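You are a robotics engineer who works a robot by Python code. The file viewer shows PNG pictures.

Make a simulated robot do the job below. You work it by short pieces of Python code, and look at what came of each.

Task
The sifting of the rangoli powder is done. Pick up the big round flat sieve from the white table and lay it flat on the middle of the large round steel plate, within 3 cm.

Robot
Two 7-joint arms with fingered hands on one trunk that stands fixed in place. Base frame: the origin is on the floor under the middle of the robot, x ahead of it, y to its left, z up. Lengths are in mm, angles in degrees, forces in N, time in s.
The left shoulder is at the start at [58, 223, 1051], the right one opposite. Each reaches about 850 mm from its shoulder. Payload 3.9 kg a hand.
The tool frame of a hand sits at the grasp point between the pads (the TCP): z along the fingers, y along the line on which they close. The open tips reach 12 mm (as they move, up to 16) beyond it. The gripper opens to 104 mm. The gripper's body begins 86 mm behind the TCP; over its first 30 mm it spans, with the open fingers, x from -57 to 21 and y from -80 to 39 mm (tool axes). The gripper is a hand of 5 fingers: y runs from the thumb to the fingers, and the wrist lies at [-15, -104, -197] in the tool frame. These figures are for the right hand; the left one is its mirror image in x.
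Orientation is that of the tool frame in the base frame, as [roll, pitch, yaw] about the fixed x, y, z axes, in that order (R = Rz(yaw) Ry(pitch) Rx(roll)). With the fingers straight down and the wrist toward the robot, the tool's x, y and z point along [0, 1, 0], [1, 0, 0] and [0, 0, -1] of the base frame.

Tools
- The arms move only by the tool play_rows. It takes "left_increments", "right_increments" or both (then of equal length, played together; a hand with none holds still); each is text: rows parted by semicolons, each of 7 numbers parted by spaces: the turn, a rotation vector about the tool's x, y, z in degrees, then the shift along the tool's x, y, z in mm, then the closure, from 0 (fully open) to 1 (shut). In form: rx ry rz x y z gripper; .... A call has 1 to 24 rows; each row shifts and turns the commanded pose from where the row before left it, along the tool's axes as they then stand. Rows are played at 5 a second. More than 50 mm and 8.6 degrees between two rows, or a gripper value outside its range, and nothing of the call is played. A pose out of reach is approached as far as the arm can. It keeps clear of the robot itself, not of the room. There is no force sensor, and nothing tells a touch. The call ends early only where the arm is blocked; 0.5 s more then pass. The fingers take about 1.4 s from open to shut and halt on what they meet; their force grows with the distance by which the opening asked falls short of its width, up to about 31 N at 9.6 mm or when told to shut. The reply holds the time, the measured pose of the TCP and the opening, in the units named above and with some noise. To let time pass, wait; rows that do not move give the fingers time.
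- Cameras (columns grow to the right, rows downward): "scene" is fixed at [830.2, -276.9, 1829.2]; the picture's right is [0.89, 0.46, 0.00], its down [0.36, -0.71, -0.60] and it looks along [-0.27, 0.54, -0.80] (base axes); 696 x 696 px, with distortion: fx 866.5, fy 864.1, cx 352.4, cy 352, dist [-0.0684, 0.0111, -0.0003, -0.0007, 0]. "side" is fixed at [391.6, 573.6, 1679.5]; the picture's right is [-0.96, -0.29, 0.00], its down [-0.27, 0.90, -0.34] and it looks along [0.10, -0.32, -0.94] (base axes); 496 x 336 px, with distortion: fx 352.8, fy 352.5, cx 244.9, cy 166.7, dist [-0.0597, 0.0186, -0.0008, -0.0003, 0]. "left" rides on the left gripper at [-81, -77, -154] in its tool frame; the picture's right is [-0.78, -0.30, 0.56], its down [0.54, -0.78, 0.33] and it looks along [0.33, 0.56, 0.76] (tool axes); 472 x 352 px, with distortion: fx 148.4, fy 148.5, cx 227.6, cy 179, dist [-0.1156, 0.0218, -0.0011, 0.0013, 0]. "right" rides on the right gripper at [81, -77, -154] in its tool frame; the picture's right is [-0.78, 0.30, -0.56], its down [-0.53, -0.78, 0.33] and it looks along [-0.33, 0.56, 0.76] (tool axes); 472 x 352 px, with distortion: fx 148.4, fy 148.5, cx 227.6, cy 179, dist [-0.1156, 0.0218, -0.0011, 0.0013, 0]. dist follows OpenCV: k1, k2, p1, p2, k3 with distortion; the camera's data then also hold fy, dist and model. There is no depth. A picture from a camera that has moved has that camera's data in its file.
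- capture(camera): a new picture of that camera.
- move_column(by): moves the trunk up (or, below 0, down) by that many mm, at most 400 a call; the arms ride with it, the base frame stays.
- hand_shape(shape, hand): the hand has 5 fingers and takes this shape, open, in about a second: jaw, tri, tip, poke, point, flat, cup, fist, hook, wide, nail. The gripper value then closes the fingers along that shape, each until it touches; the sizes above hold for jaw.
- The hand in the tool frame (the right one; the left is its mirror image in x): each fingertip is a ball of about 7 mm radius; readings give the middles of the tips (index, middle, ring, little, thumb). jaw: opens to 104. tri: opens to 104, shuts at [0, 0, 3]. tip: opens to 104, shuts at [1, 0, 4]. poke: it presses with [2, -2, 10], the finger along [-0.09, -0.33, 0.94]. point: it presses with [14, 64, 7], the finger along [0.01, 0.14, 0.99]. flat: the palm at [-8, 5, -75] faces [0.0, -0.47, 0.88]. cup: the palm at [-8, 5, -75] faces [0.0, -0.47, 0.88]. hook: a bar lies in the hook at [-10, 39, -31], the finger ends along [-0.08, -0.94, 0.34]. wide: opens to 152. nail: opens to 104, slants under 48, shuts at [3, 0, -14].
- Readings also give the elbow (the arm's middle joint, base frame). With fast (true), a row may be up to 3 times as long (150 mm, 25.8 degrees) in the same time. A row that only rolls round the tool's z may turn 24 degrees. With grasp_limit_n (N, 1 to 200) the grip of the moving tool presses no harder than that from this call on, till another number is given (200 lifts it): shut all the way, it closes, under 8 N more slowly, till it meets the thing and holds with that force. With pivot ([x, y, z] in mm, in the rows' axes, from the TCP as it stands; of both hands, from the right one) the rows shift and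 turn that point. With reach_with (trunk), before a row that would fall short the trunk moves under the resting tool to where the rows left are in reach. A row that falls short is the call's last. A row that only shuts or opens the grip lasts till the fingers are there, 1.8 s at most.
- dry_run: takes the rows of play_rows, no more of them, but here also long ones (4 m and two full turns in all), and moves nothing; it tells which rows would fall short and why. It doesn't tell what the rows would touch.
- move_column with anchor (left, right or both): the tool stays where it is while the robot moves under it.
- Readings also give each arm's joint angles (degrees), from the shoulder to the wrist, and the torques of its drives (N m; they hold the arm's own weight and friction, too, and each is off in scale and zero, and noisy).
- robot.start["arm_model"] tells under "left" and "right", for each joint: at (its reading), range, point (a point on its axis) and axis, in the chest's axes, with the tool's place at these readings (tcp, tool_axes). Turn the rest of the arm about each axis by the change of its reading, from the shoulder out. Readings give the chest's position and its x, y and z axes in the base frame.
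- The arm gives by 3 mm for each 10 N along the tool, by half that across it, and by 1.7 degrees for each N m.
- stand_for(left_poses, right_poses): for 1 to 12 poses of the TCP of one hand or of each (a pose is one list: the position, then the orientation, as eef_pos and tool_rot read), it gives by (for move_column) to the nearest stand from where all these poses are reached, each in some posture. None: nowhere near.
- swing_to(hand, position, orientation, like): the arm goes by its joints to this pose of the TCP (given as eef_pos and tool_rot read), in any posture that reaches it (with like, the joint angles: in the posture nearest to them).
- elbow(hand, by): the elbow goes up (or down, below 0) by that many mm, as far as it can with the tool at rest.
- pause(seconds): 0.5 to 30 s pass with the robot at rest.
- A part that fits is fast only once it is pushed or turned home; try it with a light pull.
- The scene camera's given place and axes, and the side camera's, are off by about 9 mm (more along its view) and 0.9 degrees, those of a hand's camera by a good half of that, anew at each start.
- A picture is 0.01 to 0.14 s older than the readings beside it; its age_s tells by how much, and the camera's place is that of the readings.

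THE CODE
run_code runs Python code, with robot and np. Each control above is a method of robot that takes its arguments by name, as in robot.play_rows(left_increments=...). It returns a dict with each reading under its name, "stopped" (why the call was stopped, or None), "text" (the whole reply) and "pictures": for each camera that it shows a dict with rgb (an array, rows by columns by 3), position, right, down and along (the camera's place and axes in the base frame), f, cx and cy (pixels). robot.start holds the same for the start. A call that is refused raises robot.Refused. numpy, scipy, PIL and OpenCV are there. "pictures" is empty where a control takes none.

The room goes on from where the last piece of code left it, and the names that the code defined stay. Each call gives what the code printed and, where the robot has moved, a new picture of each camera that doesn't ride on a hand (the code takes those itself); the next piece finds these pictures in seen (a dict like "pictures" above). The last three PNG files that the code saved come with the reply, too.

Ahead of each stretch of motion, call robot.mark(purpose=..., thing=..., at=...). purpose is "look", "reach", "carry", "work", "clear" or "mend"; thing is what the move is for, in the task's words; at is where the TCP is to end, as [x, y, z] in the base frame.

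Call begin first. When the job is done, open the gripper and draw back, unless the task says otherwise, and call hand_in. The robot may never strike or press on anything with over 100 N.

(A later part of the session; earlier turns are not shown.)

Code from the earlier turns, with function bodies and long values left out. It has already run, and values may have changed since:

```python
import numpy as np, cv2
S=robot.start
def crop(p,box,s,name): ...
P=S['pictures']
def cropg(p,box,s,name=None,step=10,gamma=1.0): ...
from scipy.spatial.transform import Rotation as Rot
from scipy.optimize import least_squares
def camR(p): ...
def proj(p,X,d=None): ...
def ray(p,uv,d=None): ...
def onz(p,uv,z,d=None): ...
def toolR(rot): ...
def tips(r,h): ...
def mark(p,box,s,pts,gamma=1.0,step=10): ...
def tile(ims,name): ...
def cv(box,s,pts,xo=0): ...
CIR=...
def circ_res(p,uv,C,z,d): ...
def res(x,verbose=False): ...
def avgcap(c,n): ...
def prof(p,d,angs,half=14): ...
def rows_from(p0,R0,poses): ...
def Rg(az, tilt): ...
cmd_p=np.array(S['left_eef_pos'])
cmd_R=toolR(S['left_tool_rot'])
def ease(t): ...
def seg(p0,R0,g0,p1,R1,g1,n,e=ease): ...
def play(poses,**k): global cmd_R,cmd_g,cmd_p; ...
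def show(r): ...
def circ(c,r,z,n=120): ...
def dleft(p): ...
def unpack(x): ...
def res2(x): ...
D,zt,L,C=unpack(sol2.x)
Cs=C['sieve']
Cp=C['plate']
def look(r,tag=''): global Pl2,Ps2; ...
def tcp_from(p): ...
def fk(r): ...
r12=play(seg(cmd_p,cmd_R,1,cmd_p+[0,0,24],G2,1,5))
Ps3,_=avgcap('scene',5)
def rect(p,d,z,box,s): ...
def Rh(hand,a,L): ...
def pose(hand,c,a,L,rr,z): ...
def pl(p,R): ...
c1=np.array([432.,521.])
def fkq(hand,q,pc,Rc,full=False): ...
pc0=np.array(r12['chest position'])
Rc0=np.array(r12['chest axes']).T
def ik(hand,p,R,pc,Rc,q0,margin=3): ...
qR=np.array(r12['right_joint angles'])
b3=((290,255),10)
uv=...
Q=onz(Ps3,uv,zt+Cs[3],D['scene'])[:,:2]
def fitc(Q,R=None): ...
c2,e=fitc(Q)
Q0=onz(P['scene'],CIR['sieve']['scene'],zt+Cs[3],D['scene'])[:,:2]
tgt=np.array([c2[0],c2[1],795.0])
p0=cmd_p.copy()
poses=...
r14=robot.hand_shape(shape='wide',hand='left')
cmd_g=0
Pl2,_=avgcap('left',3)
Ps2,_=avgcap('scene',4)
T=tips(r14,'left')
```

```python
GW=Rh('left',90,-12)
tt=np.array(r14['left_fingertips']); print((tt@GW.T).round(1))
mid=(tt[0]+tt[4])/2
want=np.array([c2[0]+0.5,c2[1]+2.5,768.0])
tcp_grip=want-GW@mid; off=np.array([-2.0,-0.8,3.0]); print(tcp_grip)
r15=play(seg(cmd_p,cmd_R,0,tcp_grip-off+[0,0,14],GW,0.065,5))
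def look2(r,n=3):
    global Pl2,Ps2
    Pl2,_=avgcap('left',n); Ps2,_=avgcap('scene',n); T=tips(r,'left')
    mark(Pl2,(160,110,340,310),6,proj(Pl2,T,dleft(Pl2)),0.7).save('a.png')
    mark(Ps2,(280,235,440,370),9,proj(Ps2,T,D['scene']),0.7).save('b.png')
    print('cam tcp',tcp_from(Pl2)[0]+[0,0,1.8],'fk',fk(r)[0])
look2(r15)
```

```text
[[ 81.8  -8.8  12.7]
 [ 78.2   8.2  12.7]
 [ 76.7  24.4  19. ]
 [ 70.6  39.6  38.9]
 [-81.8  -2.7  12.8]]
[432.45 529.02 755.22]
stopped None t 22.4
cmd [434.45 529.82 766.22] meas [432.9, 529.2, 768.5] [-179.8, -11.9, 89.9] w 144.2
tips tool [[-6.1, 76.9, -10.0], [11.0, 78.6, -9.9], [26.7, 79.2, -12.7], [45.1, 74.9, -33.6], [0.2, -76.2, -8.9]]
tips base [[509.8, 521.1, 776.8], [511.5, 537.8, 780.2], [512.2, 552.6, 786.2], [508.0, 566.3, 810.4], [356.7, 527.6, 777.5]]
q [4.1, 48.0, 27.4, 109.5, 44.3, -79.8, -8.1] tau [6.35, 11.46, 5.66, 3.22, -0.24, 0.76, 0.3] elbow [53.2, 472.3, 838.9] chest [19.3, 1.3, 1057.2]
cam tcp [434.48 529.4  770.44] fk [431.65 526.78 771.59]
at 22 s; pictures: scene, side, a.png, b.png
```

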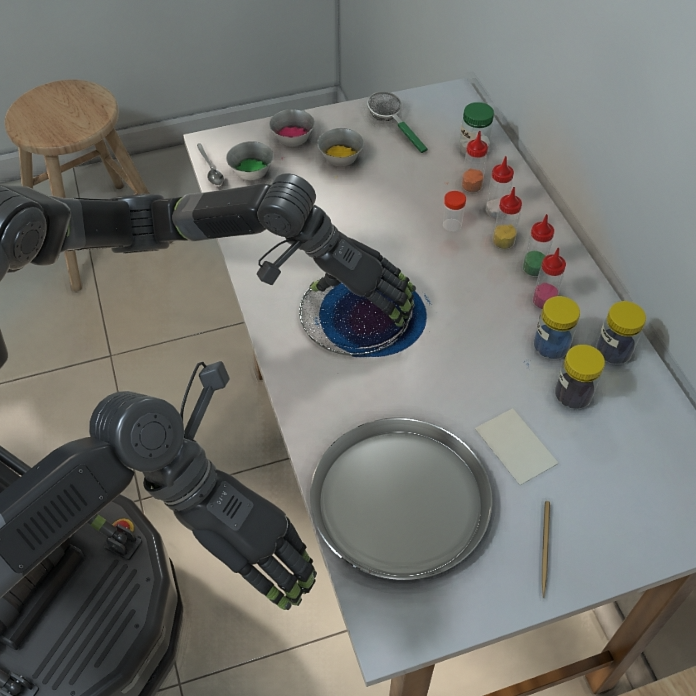

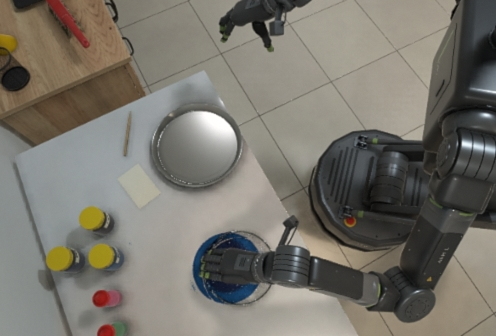

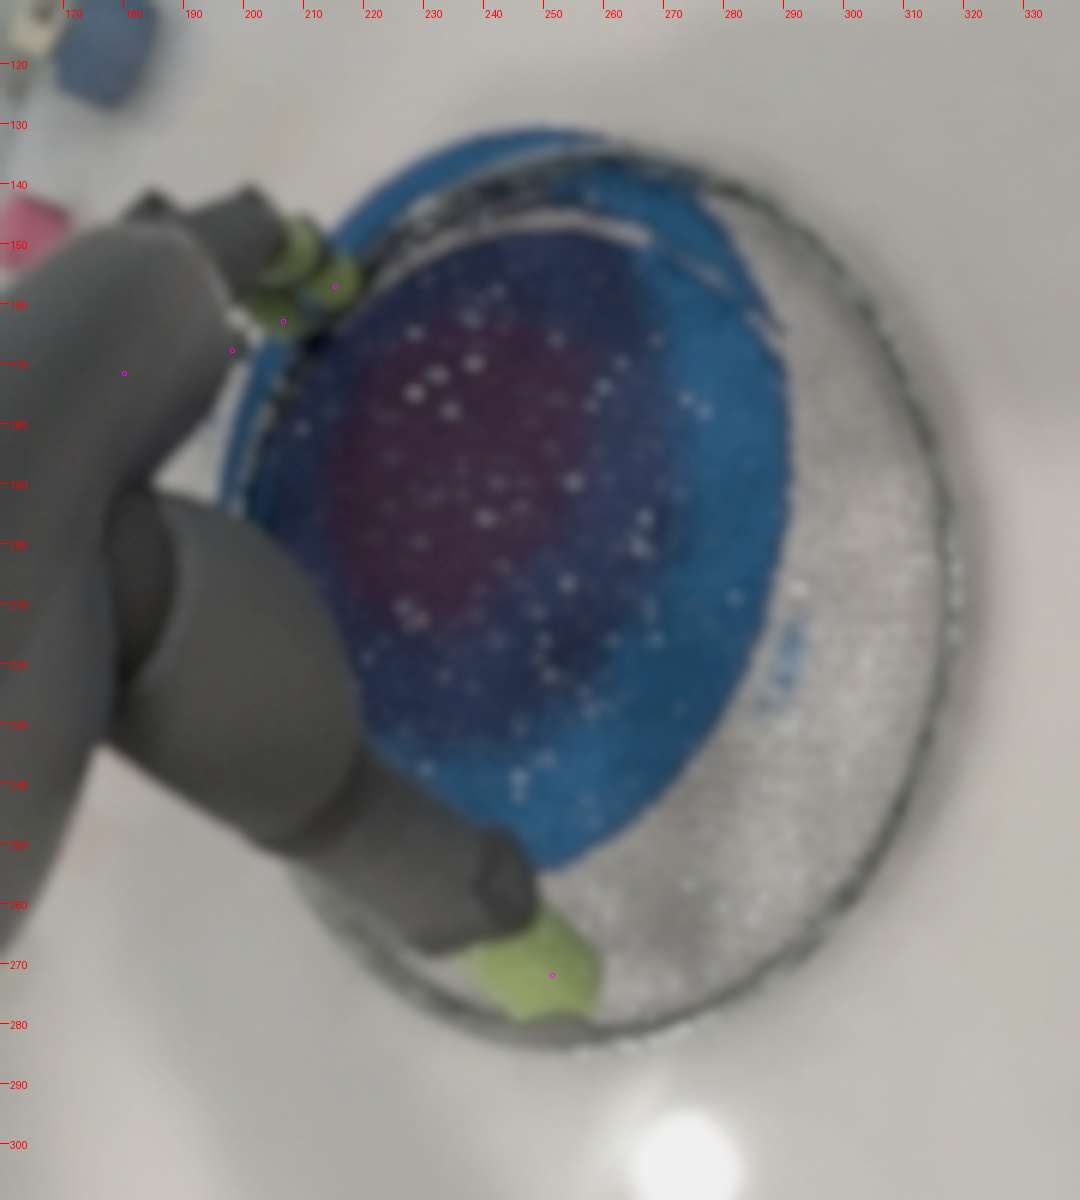

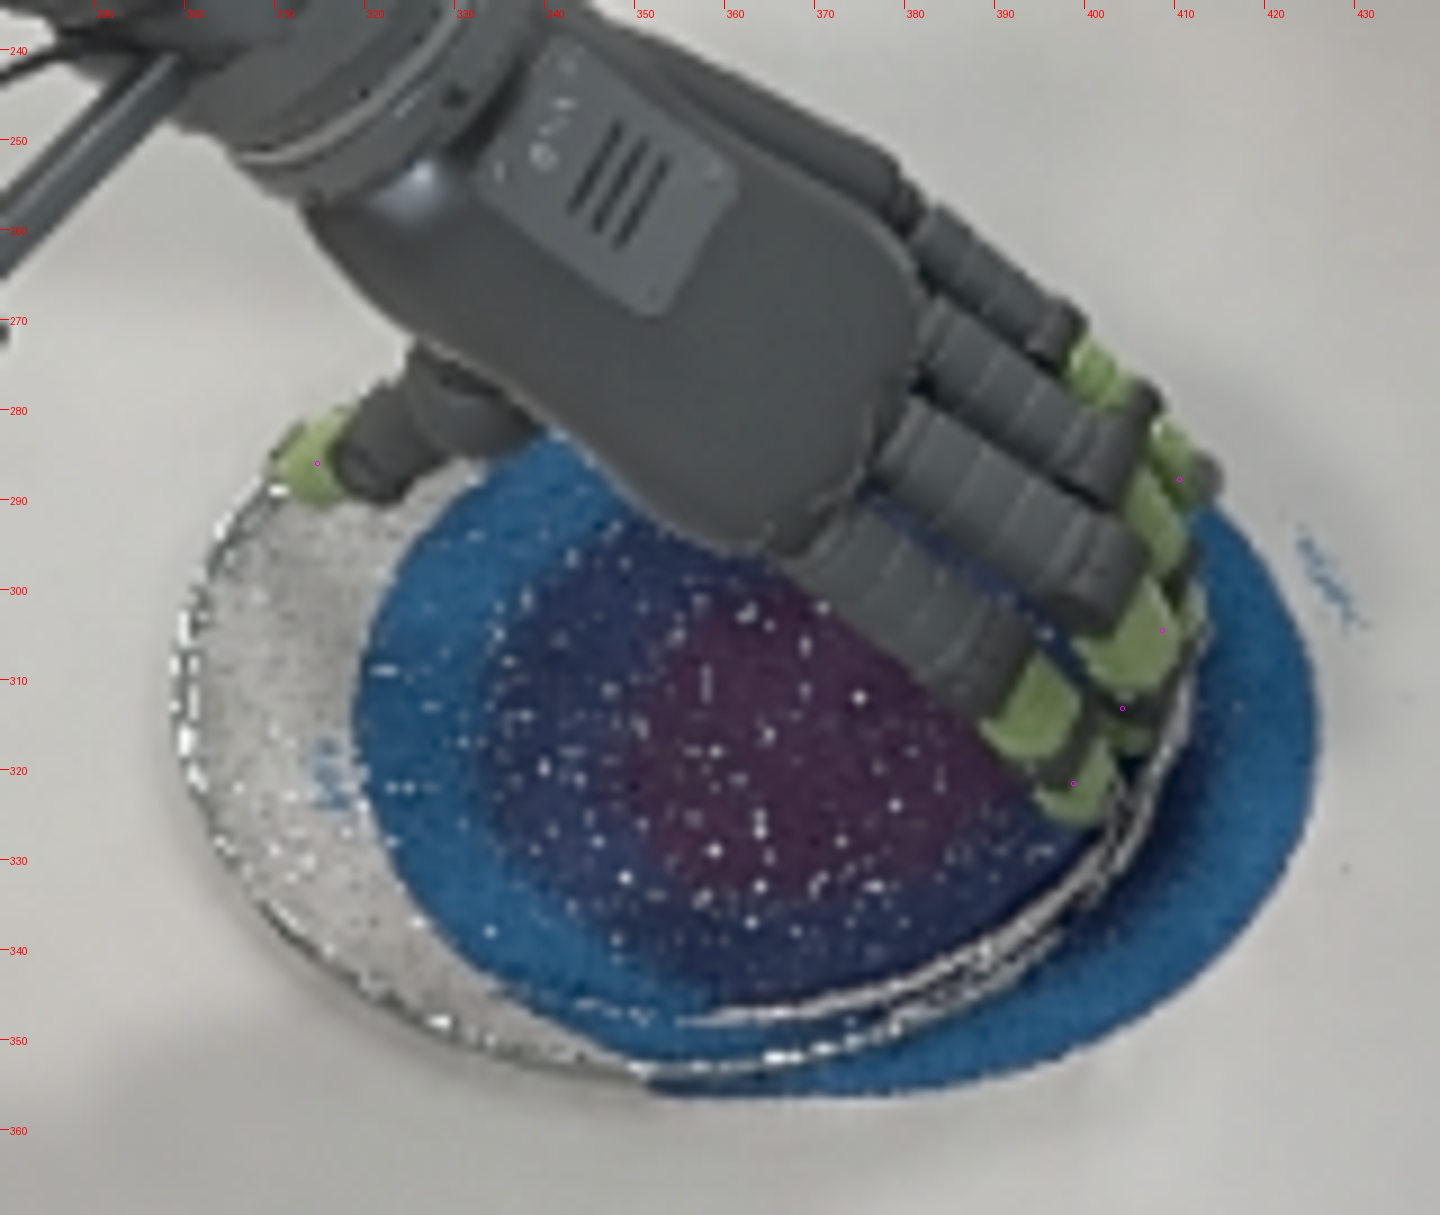

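```python
GW=Rh('left',90,11)
tt=np.array([[-6.1,75,-8.4],[11,76.7,-8.3],[26.7,77.3,-11.3],[45,73,-32],[0.2,-74.3,-7.3]]); B=tt@GW.T; print(B.round(1))
ctr=(B[4]+0.8*B[2]+0.2*B[1])/2
off=np.array([-0.8,-0.5,3.2])
want=np.array([c2[0]+0.5,c2[1],776.0])
tcp_pre=want-ctr; print(tcp_pre)
poses=seg(cmd_p,cmd_R,cmd_g,tcp_pre-off,GW,0.09,5)
poses=[(p+[0,0,3*np.sin(np.pi*(i+1)/5)],R,0.09) for i,(p,R,g) in enumerate(poses)]
r16=play(poses); look2(r16)
```

```text
[[ 75.   -4.4   9.4]
 [ 76.7  12.4   6. ]
 [ 77.3  28.4   6. ]
 [ 73.   50.3  22.8]
 [-74.3   1.6   7.1]]
[431.01 507.36 769.43]
stopped None t 23.8
cmd [431.81 507.86 766.23] meas [430.4, 506.6, 769.5] [-179.9, 11.0, 89.8] w 139.2
tips tool [[-5.8, 76.3, -9.4], [11.2, 76.3, -8.3], [27.1, 76.2, -10.4], [43.6, 72.0, -31.8], [-0.4, -77.7, -8.0]]
tips base [[506.7, 502.4, 779.7], [506.8, 518.9, 775.4], [506.7, 534.9, 774.4], [502.6, 555.2, 792.3], [352.7, 508.0, 777.6]]
q [8.1, 45.7, 32.9, 99.7, 63.2, -84.8, -9.3] tau [6.34, 11.73, 5.8, 3.58, 0.43, 0.75, 0.18] elbow [70.1, 465.5, 832.0] chest [19.3, 1.4, 1057.2]
cam tcp [431.28 506.64 769.66] fk [429.31 504.   771.71]
at 24 s; pictures: scene, side, a.png, b.png
```

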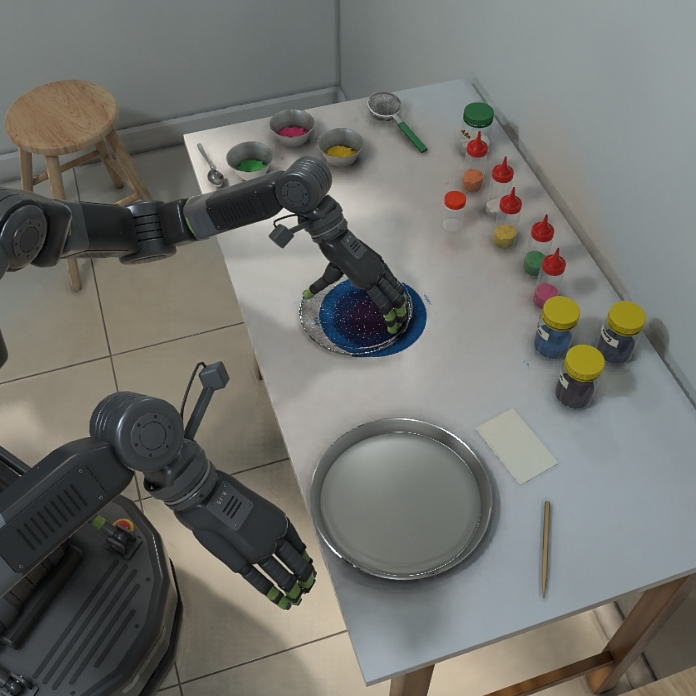

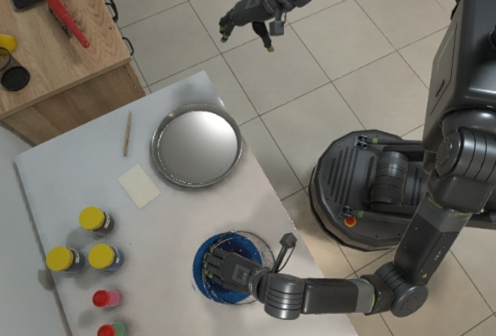

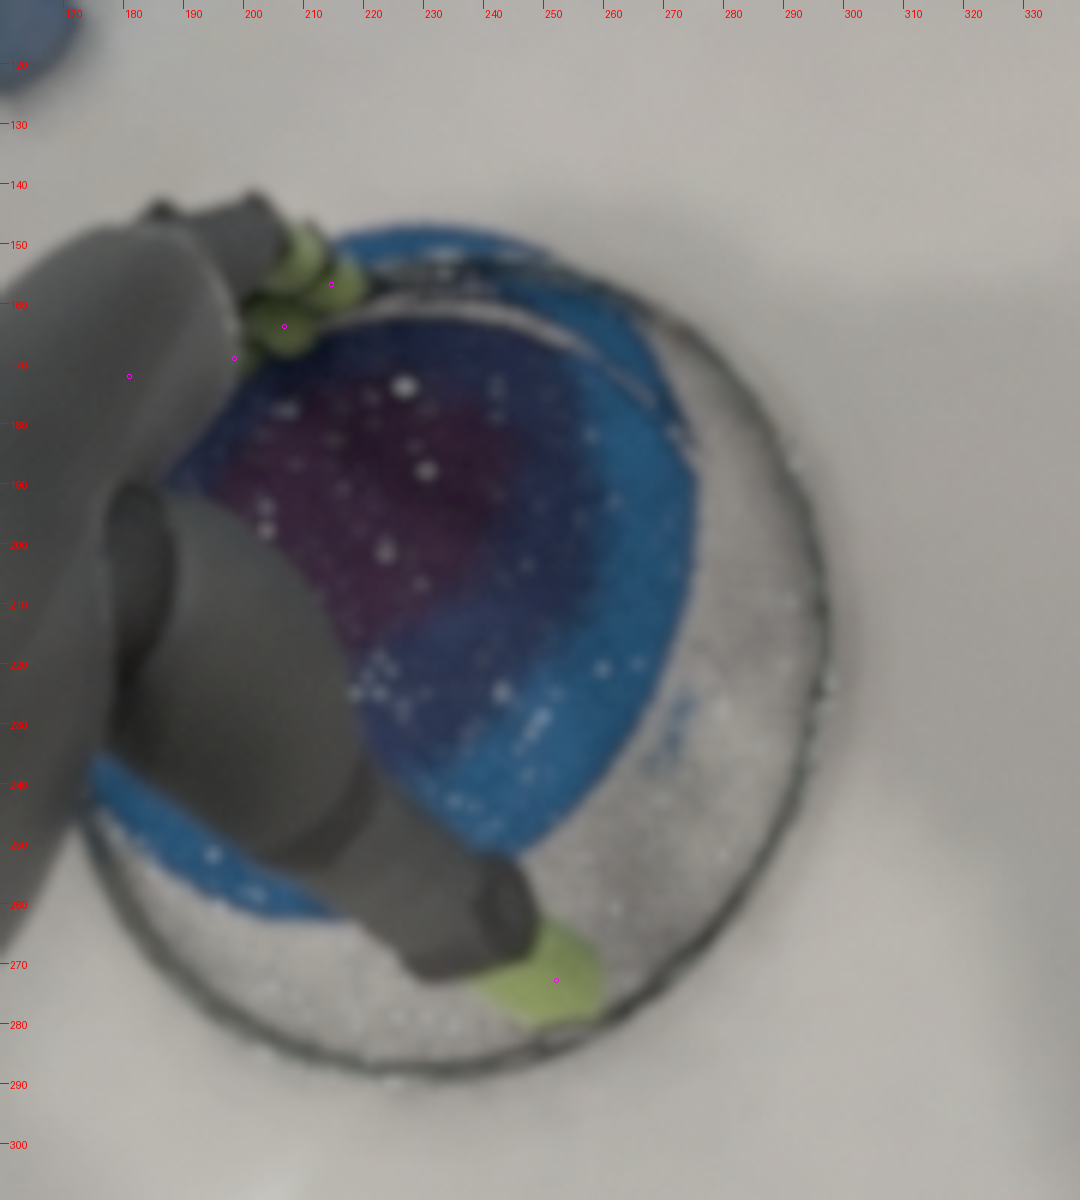

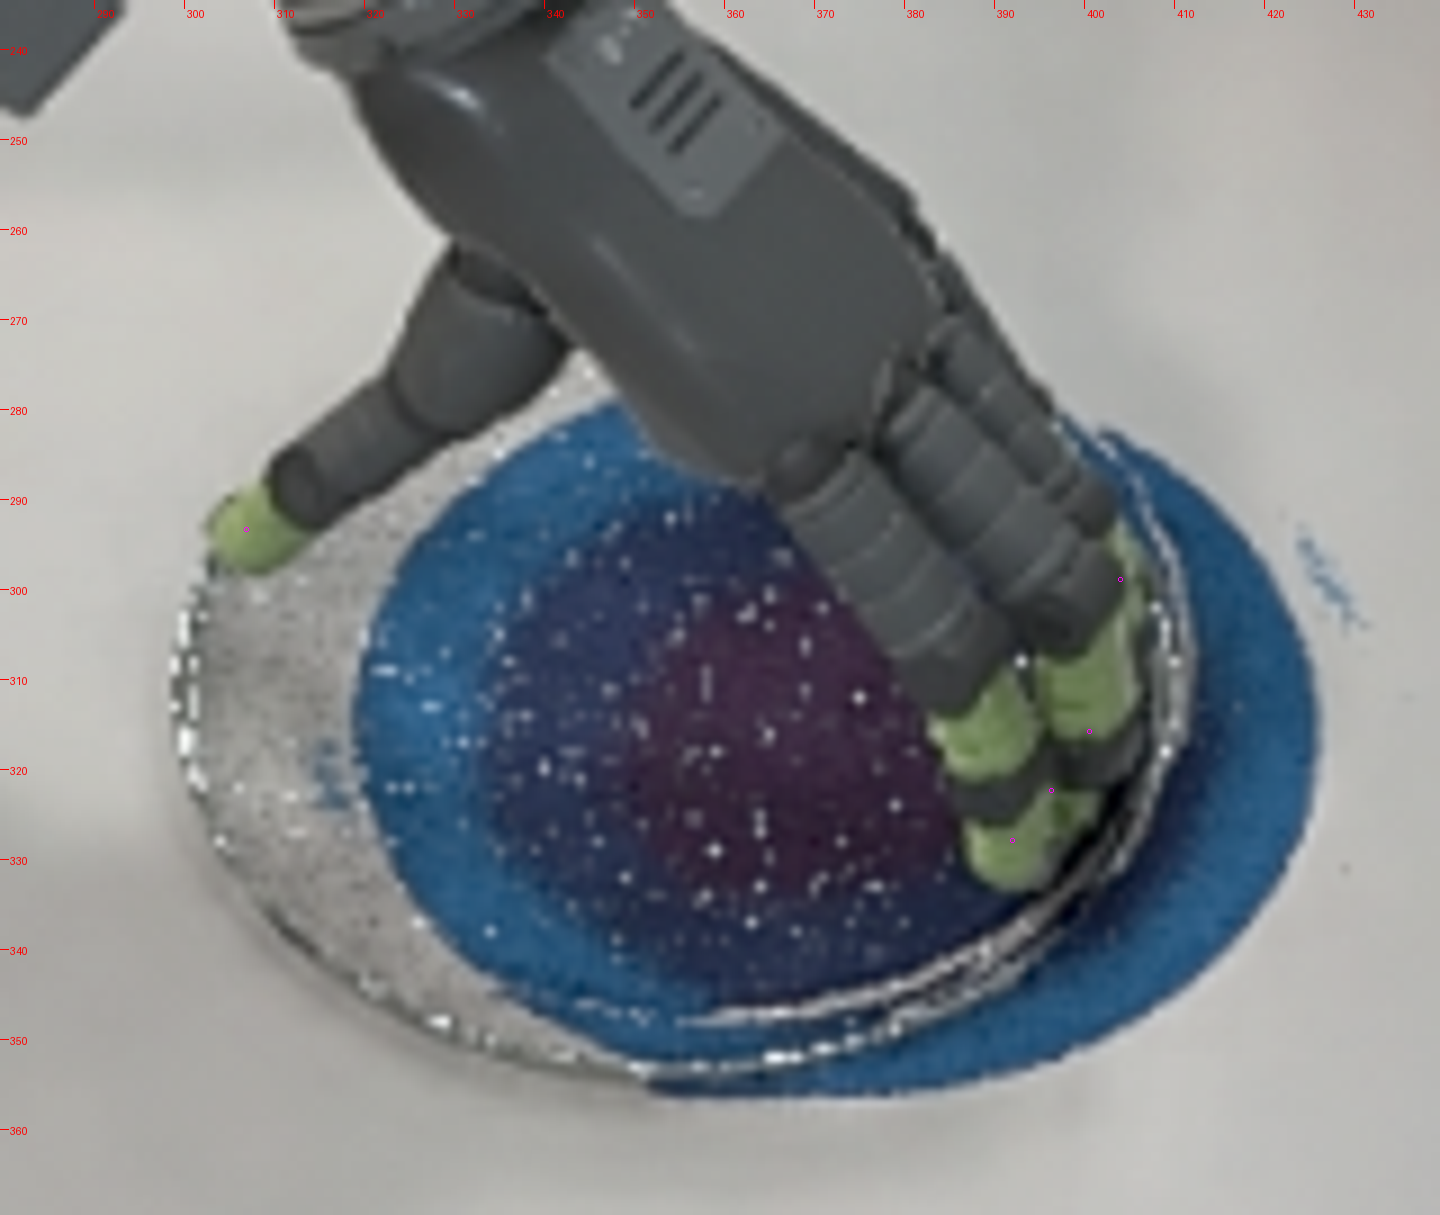

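```python
GW=Rot.from_euler('y',-0.3,degrees=True).as_matrix()@Rh('left',90,10.3)
r17=play(seg(cmd_p,cmd_R,cmd_g,cmd_p+[2.2,0.7,-7.6],GW,cmd_g,3,e=lambda t:1-(1-t)**2)); look2(r17)
```

```text
stopped None t 24.8
cmd [434.01 508.56 758.63] meas [433.0, 506.8, 761.9] [179.3, 10.3, 89.9] w 139.4
tips tool [[-5.8, 76.3, -9.4], [10.9, 75.9, -8.8], [27.1, 76.2, -10.4], [43.6, 72.0, -31.8], [-0.4, -77.7, -8.0]]
tips base [[509.2, 502.8, 773.1], [508.8, 519.1, 769.5], [509.1, 535.4, 768.2], [504.7, 555.4, 786.3], [355.2, 507.8, 768.9]]
q [7.7, 45.0, 32.6, 99.6, 62.3, -83.2, -10.2] tau [5.02, 10.68, 4.99, 3.21, 0.2, 0.65, 0.16] elbow [64.5, 464.9, 823.3] chest [18.9, 1.0, 1057.2]
cam tcp [433.9  506.32 762.74] fk [431.73 504.66 765.46]
at 25 s; pictures: scene, side, a.png, b.png
```

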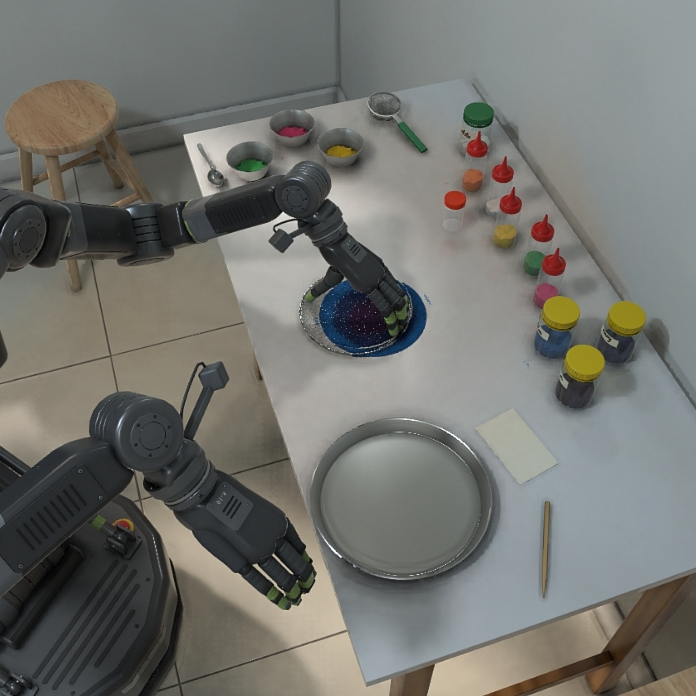

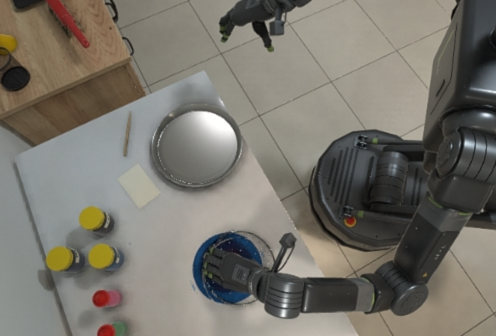

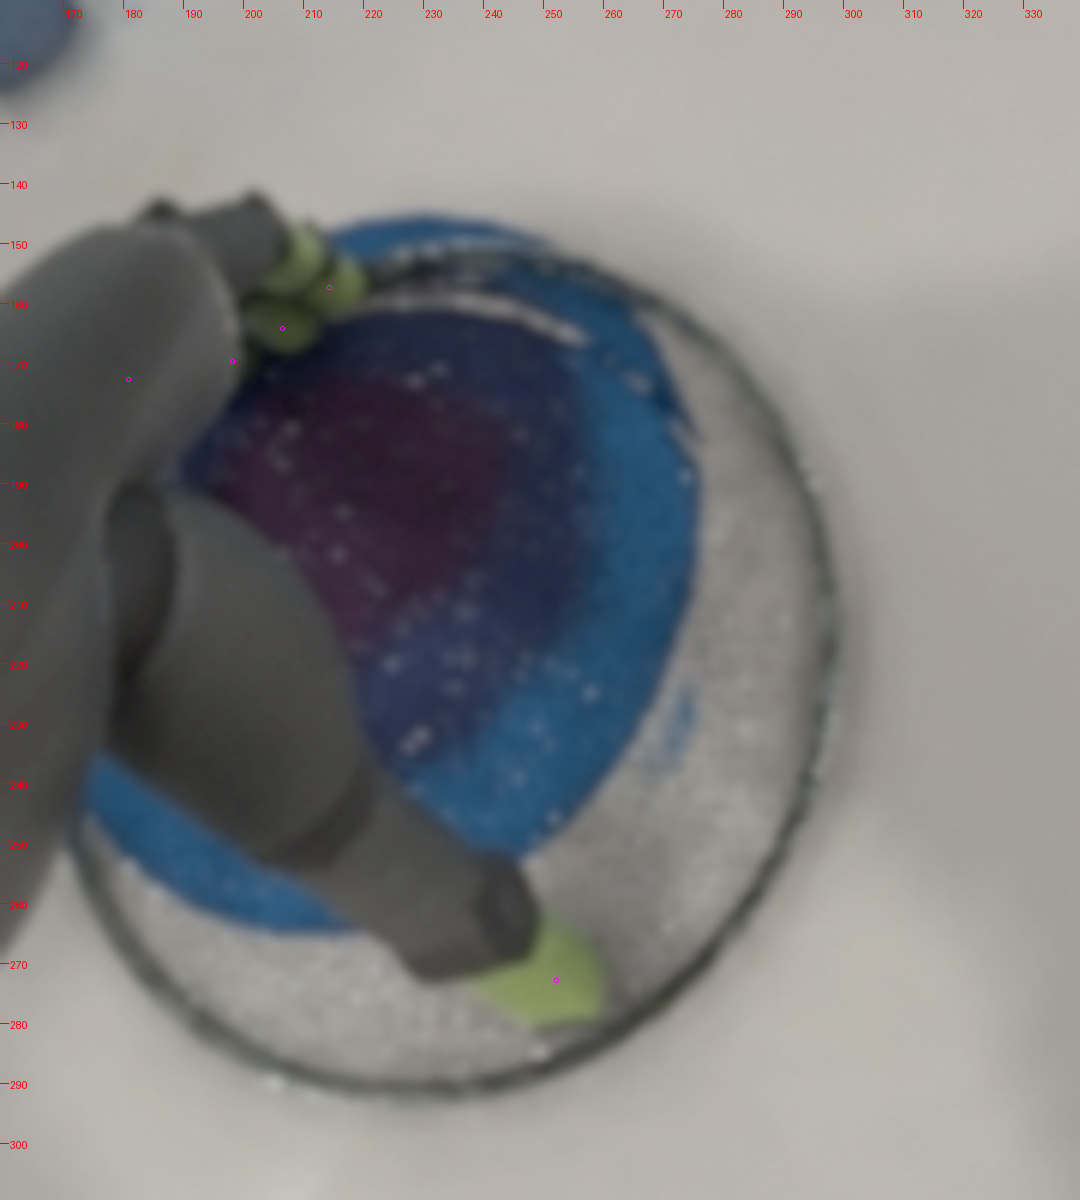

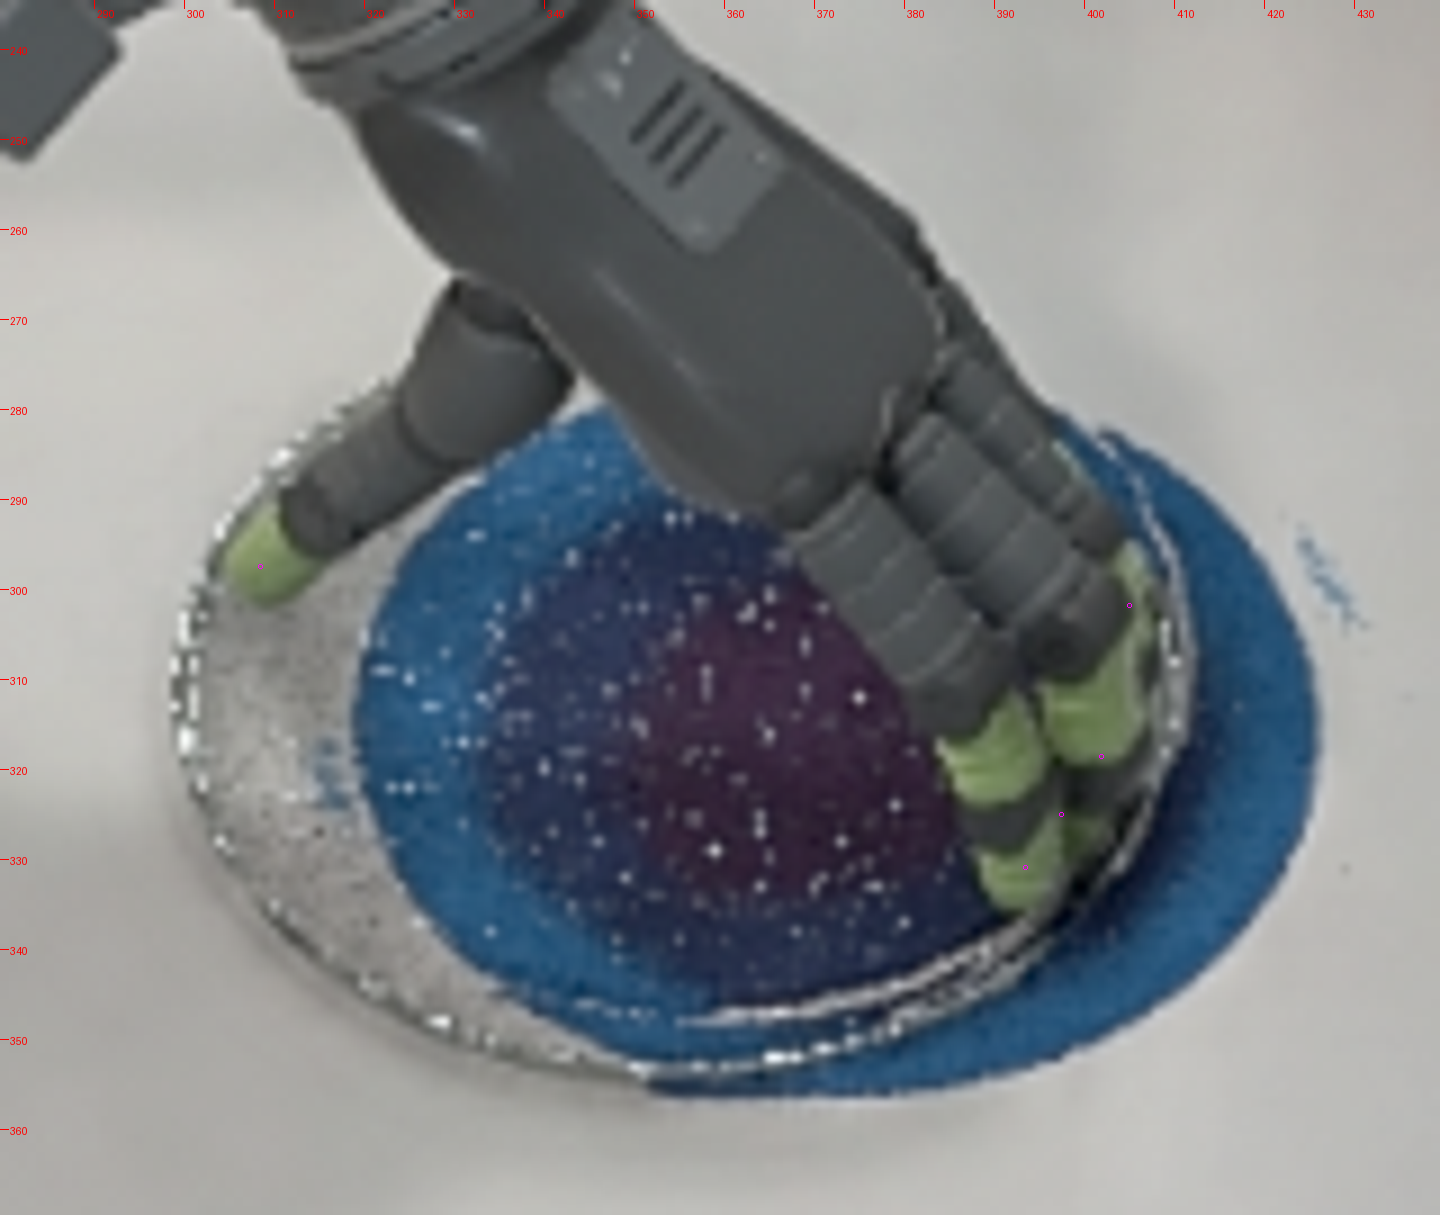

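```python
p0=cmd_p.copy()
r18=play([(p0+[0,0.3,-2.0],GW,0.09),(p0+[0,0.3,-3.8],GW,0.06),(p0+[0,0.3,-5.0],GW,0.03),(p0+[0,0.3,-5.3],GW,0.0),(p0+[0,0.3,-5.3],GW,0.0)]); look2(r18)
T=tips(r18,'left'); print('T-R',np.linalg.norm(T[4]-T[2]),'T-M',np.linalg.norm(T[4]-T[1]),'T-I',np.linalg.norm(T[4]-T[0]))
```

```text
stopped None t 26.6
cmd [434.01 508.86 753.33] meas [433.7, 506.8, 757.6] [179.7, 10.3, 89.9] w 152.0
tips tool [[-5.8, 82.3, -13.9], [10.5, 83.8, -14.4], [28.3, 84.5, -16.6], [46.1, 75.3, -35.5], [-0.1, -84.5, -15.6]]
tips base [[515.9, 503.5, 772.7], [517.4, 519.6, 770.3], [518.2, 537.5, 769.3], [508.9, 558.4, 784.7], [349.1, 509.6, 772.5]]
q [7.4, 44.7, 32.4, 99.2, 62.1, -82.8, -10.6] tau [4.93, 10.8, 5.28, 3.8, 0.36, 0.65, 0.16] elbow [68.6, 458.8, 825.5] chest [19.2, 1.2, 1057.2]
cam tcp [433.37 508.18 756.24] fk [431.12 505.03 759.46]
T-R 171.37257656929827 T-M 168.6377478502367 T-I 166.90602146118042
at 27 s; pictures: scene, side, a.png, b.png
```

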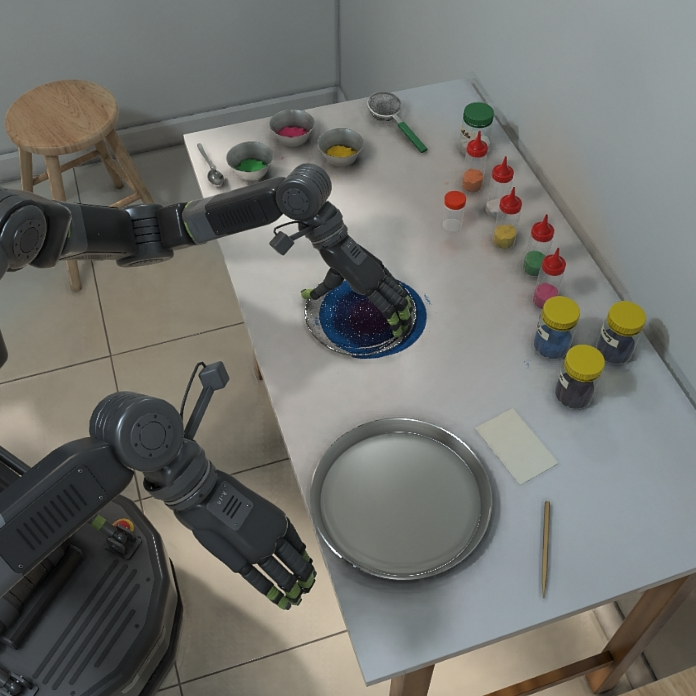

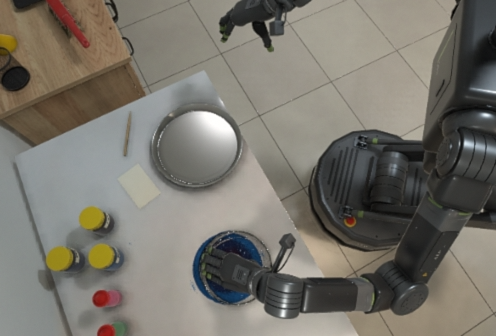

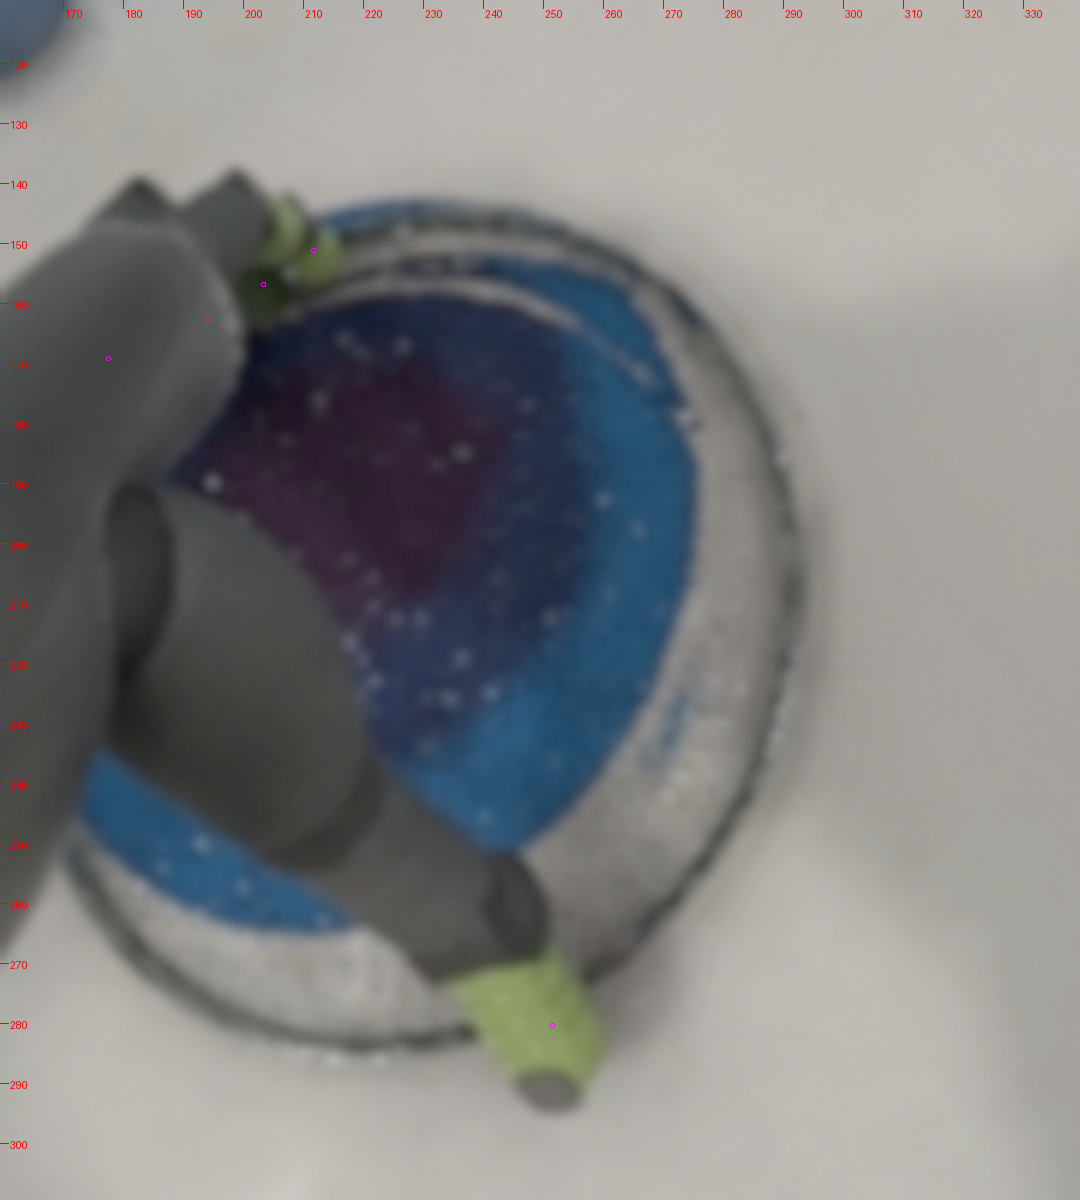

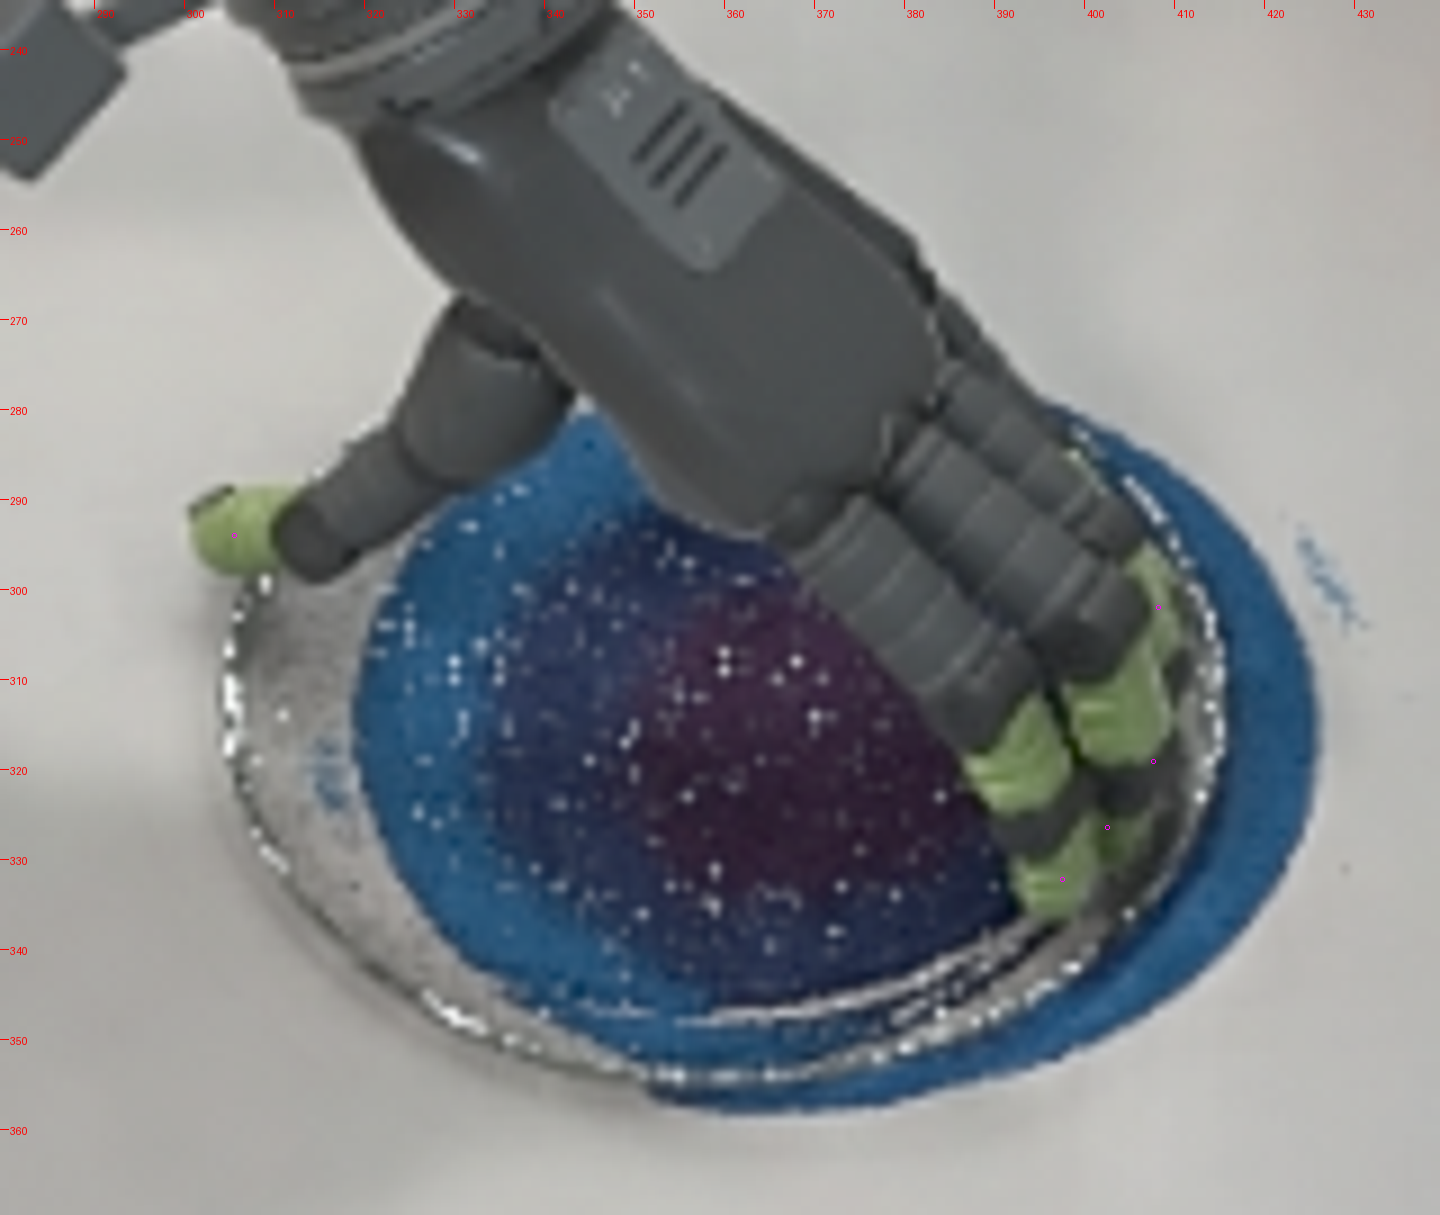

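```python
Ps4,_=avgcap('scene',5); Pd4,_=avgcap('side',5)
b4=((280,235),9)
uv=cv(*b4,[(228,652),(230,700),(230,745),(255,835),(272,855),(375,965),(432,997),(460,1017),(510,1040),(680,1075),(770,1076),(905,1048),(1030,992),(1073,967),(1130,913),(1200,795),(1218,722),(1208,622),(1158,515),(1130,482),(1083,435)])
c3,e=fitc(onz(Ps4,uv,zt+Cs[3],D['scene'])[:,:2]); print(c3,e)
bx=(320,580,400,640)
tile([rect(Ps4,D['scene'],zt+1,bx,3),rect(Pd4,D['side'],zt+1,bx,3)],'a.png')
def Rflat(az,slope,roll=0):
    # right/left flat hand, palm down, fingers along azimuth az, pointing 'slope' degrees below level
    R=Rg(az,28-slope); f=R@np.array([0,0.883,0.469])
    return Rot.from_rotvec(f*np.radians(roll)).as_matrix()@R
tipF=np.array([-10,106,-21.])
qR=np.array(r18['right_joint angles']); pc0=np.array(r18['chest position']); Rc0=np.array(r18['chest axes']).T
ball=np.r_[c3[:2]+96.5*np.array([np.cos(np.radians(279)),np.sin(np.radians(279))]),767.5]
for az in (75,85,95):
  for sl in (15,20,25,30):
    R=Rflat(az,sl); p=ball-R@tipF
    q,e=ik('right',p,R,pc0,Rc0,np.array([75,-15,-90,60,-90,30,-90.]),margin=1); print(az,sl,q.round(0),round(e,1),(p+R@[-15,-104,-197]).round(0))
```

```text
[440.53 522.87  88.68] 0.954139719702269
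75 15 [  94.  -22. -116.   63. -108.   18. -150.] 0.0 [397. 190. 892.]
75 20 [  91.  -22. -109.   61. -102.   29. -162.] 0.0 [400. 202. 913.]
75 25 [  82.  -22.  -92.   59. -113.   46. -171.] 1.6 [404. 215. 932.]
75 30 [  83.  -22.  -90.   59. -112.   50. -171.] 10.8 [408. 229. 951.]
85 15 [  96.  -22. -120.   62.  -90.   12. -171.] 17.0 [439. 184. 892.]
85 20 [  97.  -22. -117.   62.  -90.   20. -171.] 19.8 [440. 196. 913.]
85 25 [  96.  -22. -112.   61.  -93.   28. -171.] 23.3 [442. 209. 932.]
85 30 [  95.  -22. -106.   61.  -97.   37. -171.] 28.0 [443. 224. 951.]
95 15 [  98.  -22. -131.   54. -163.  -19.  -96.] 27.9 [482. 185. 892.]
95 20 [ 102.  -22. -132.   57. -163.  -18.  -93.] 36.8 [481. 196. 913.]
95 25 [ 101.  -22. -119.   64.  -92.   19. -171.] 49.4 [480. 210. 932.]
95 30 [ 101.  -22. -115.   64.  -94.   27. -171.] 53.3 [478. 225. 951.]
at 27 s; pictures: a.png
```

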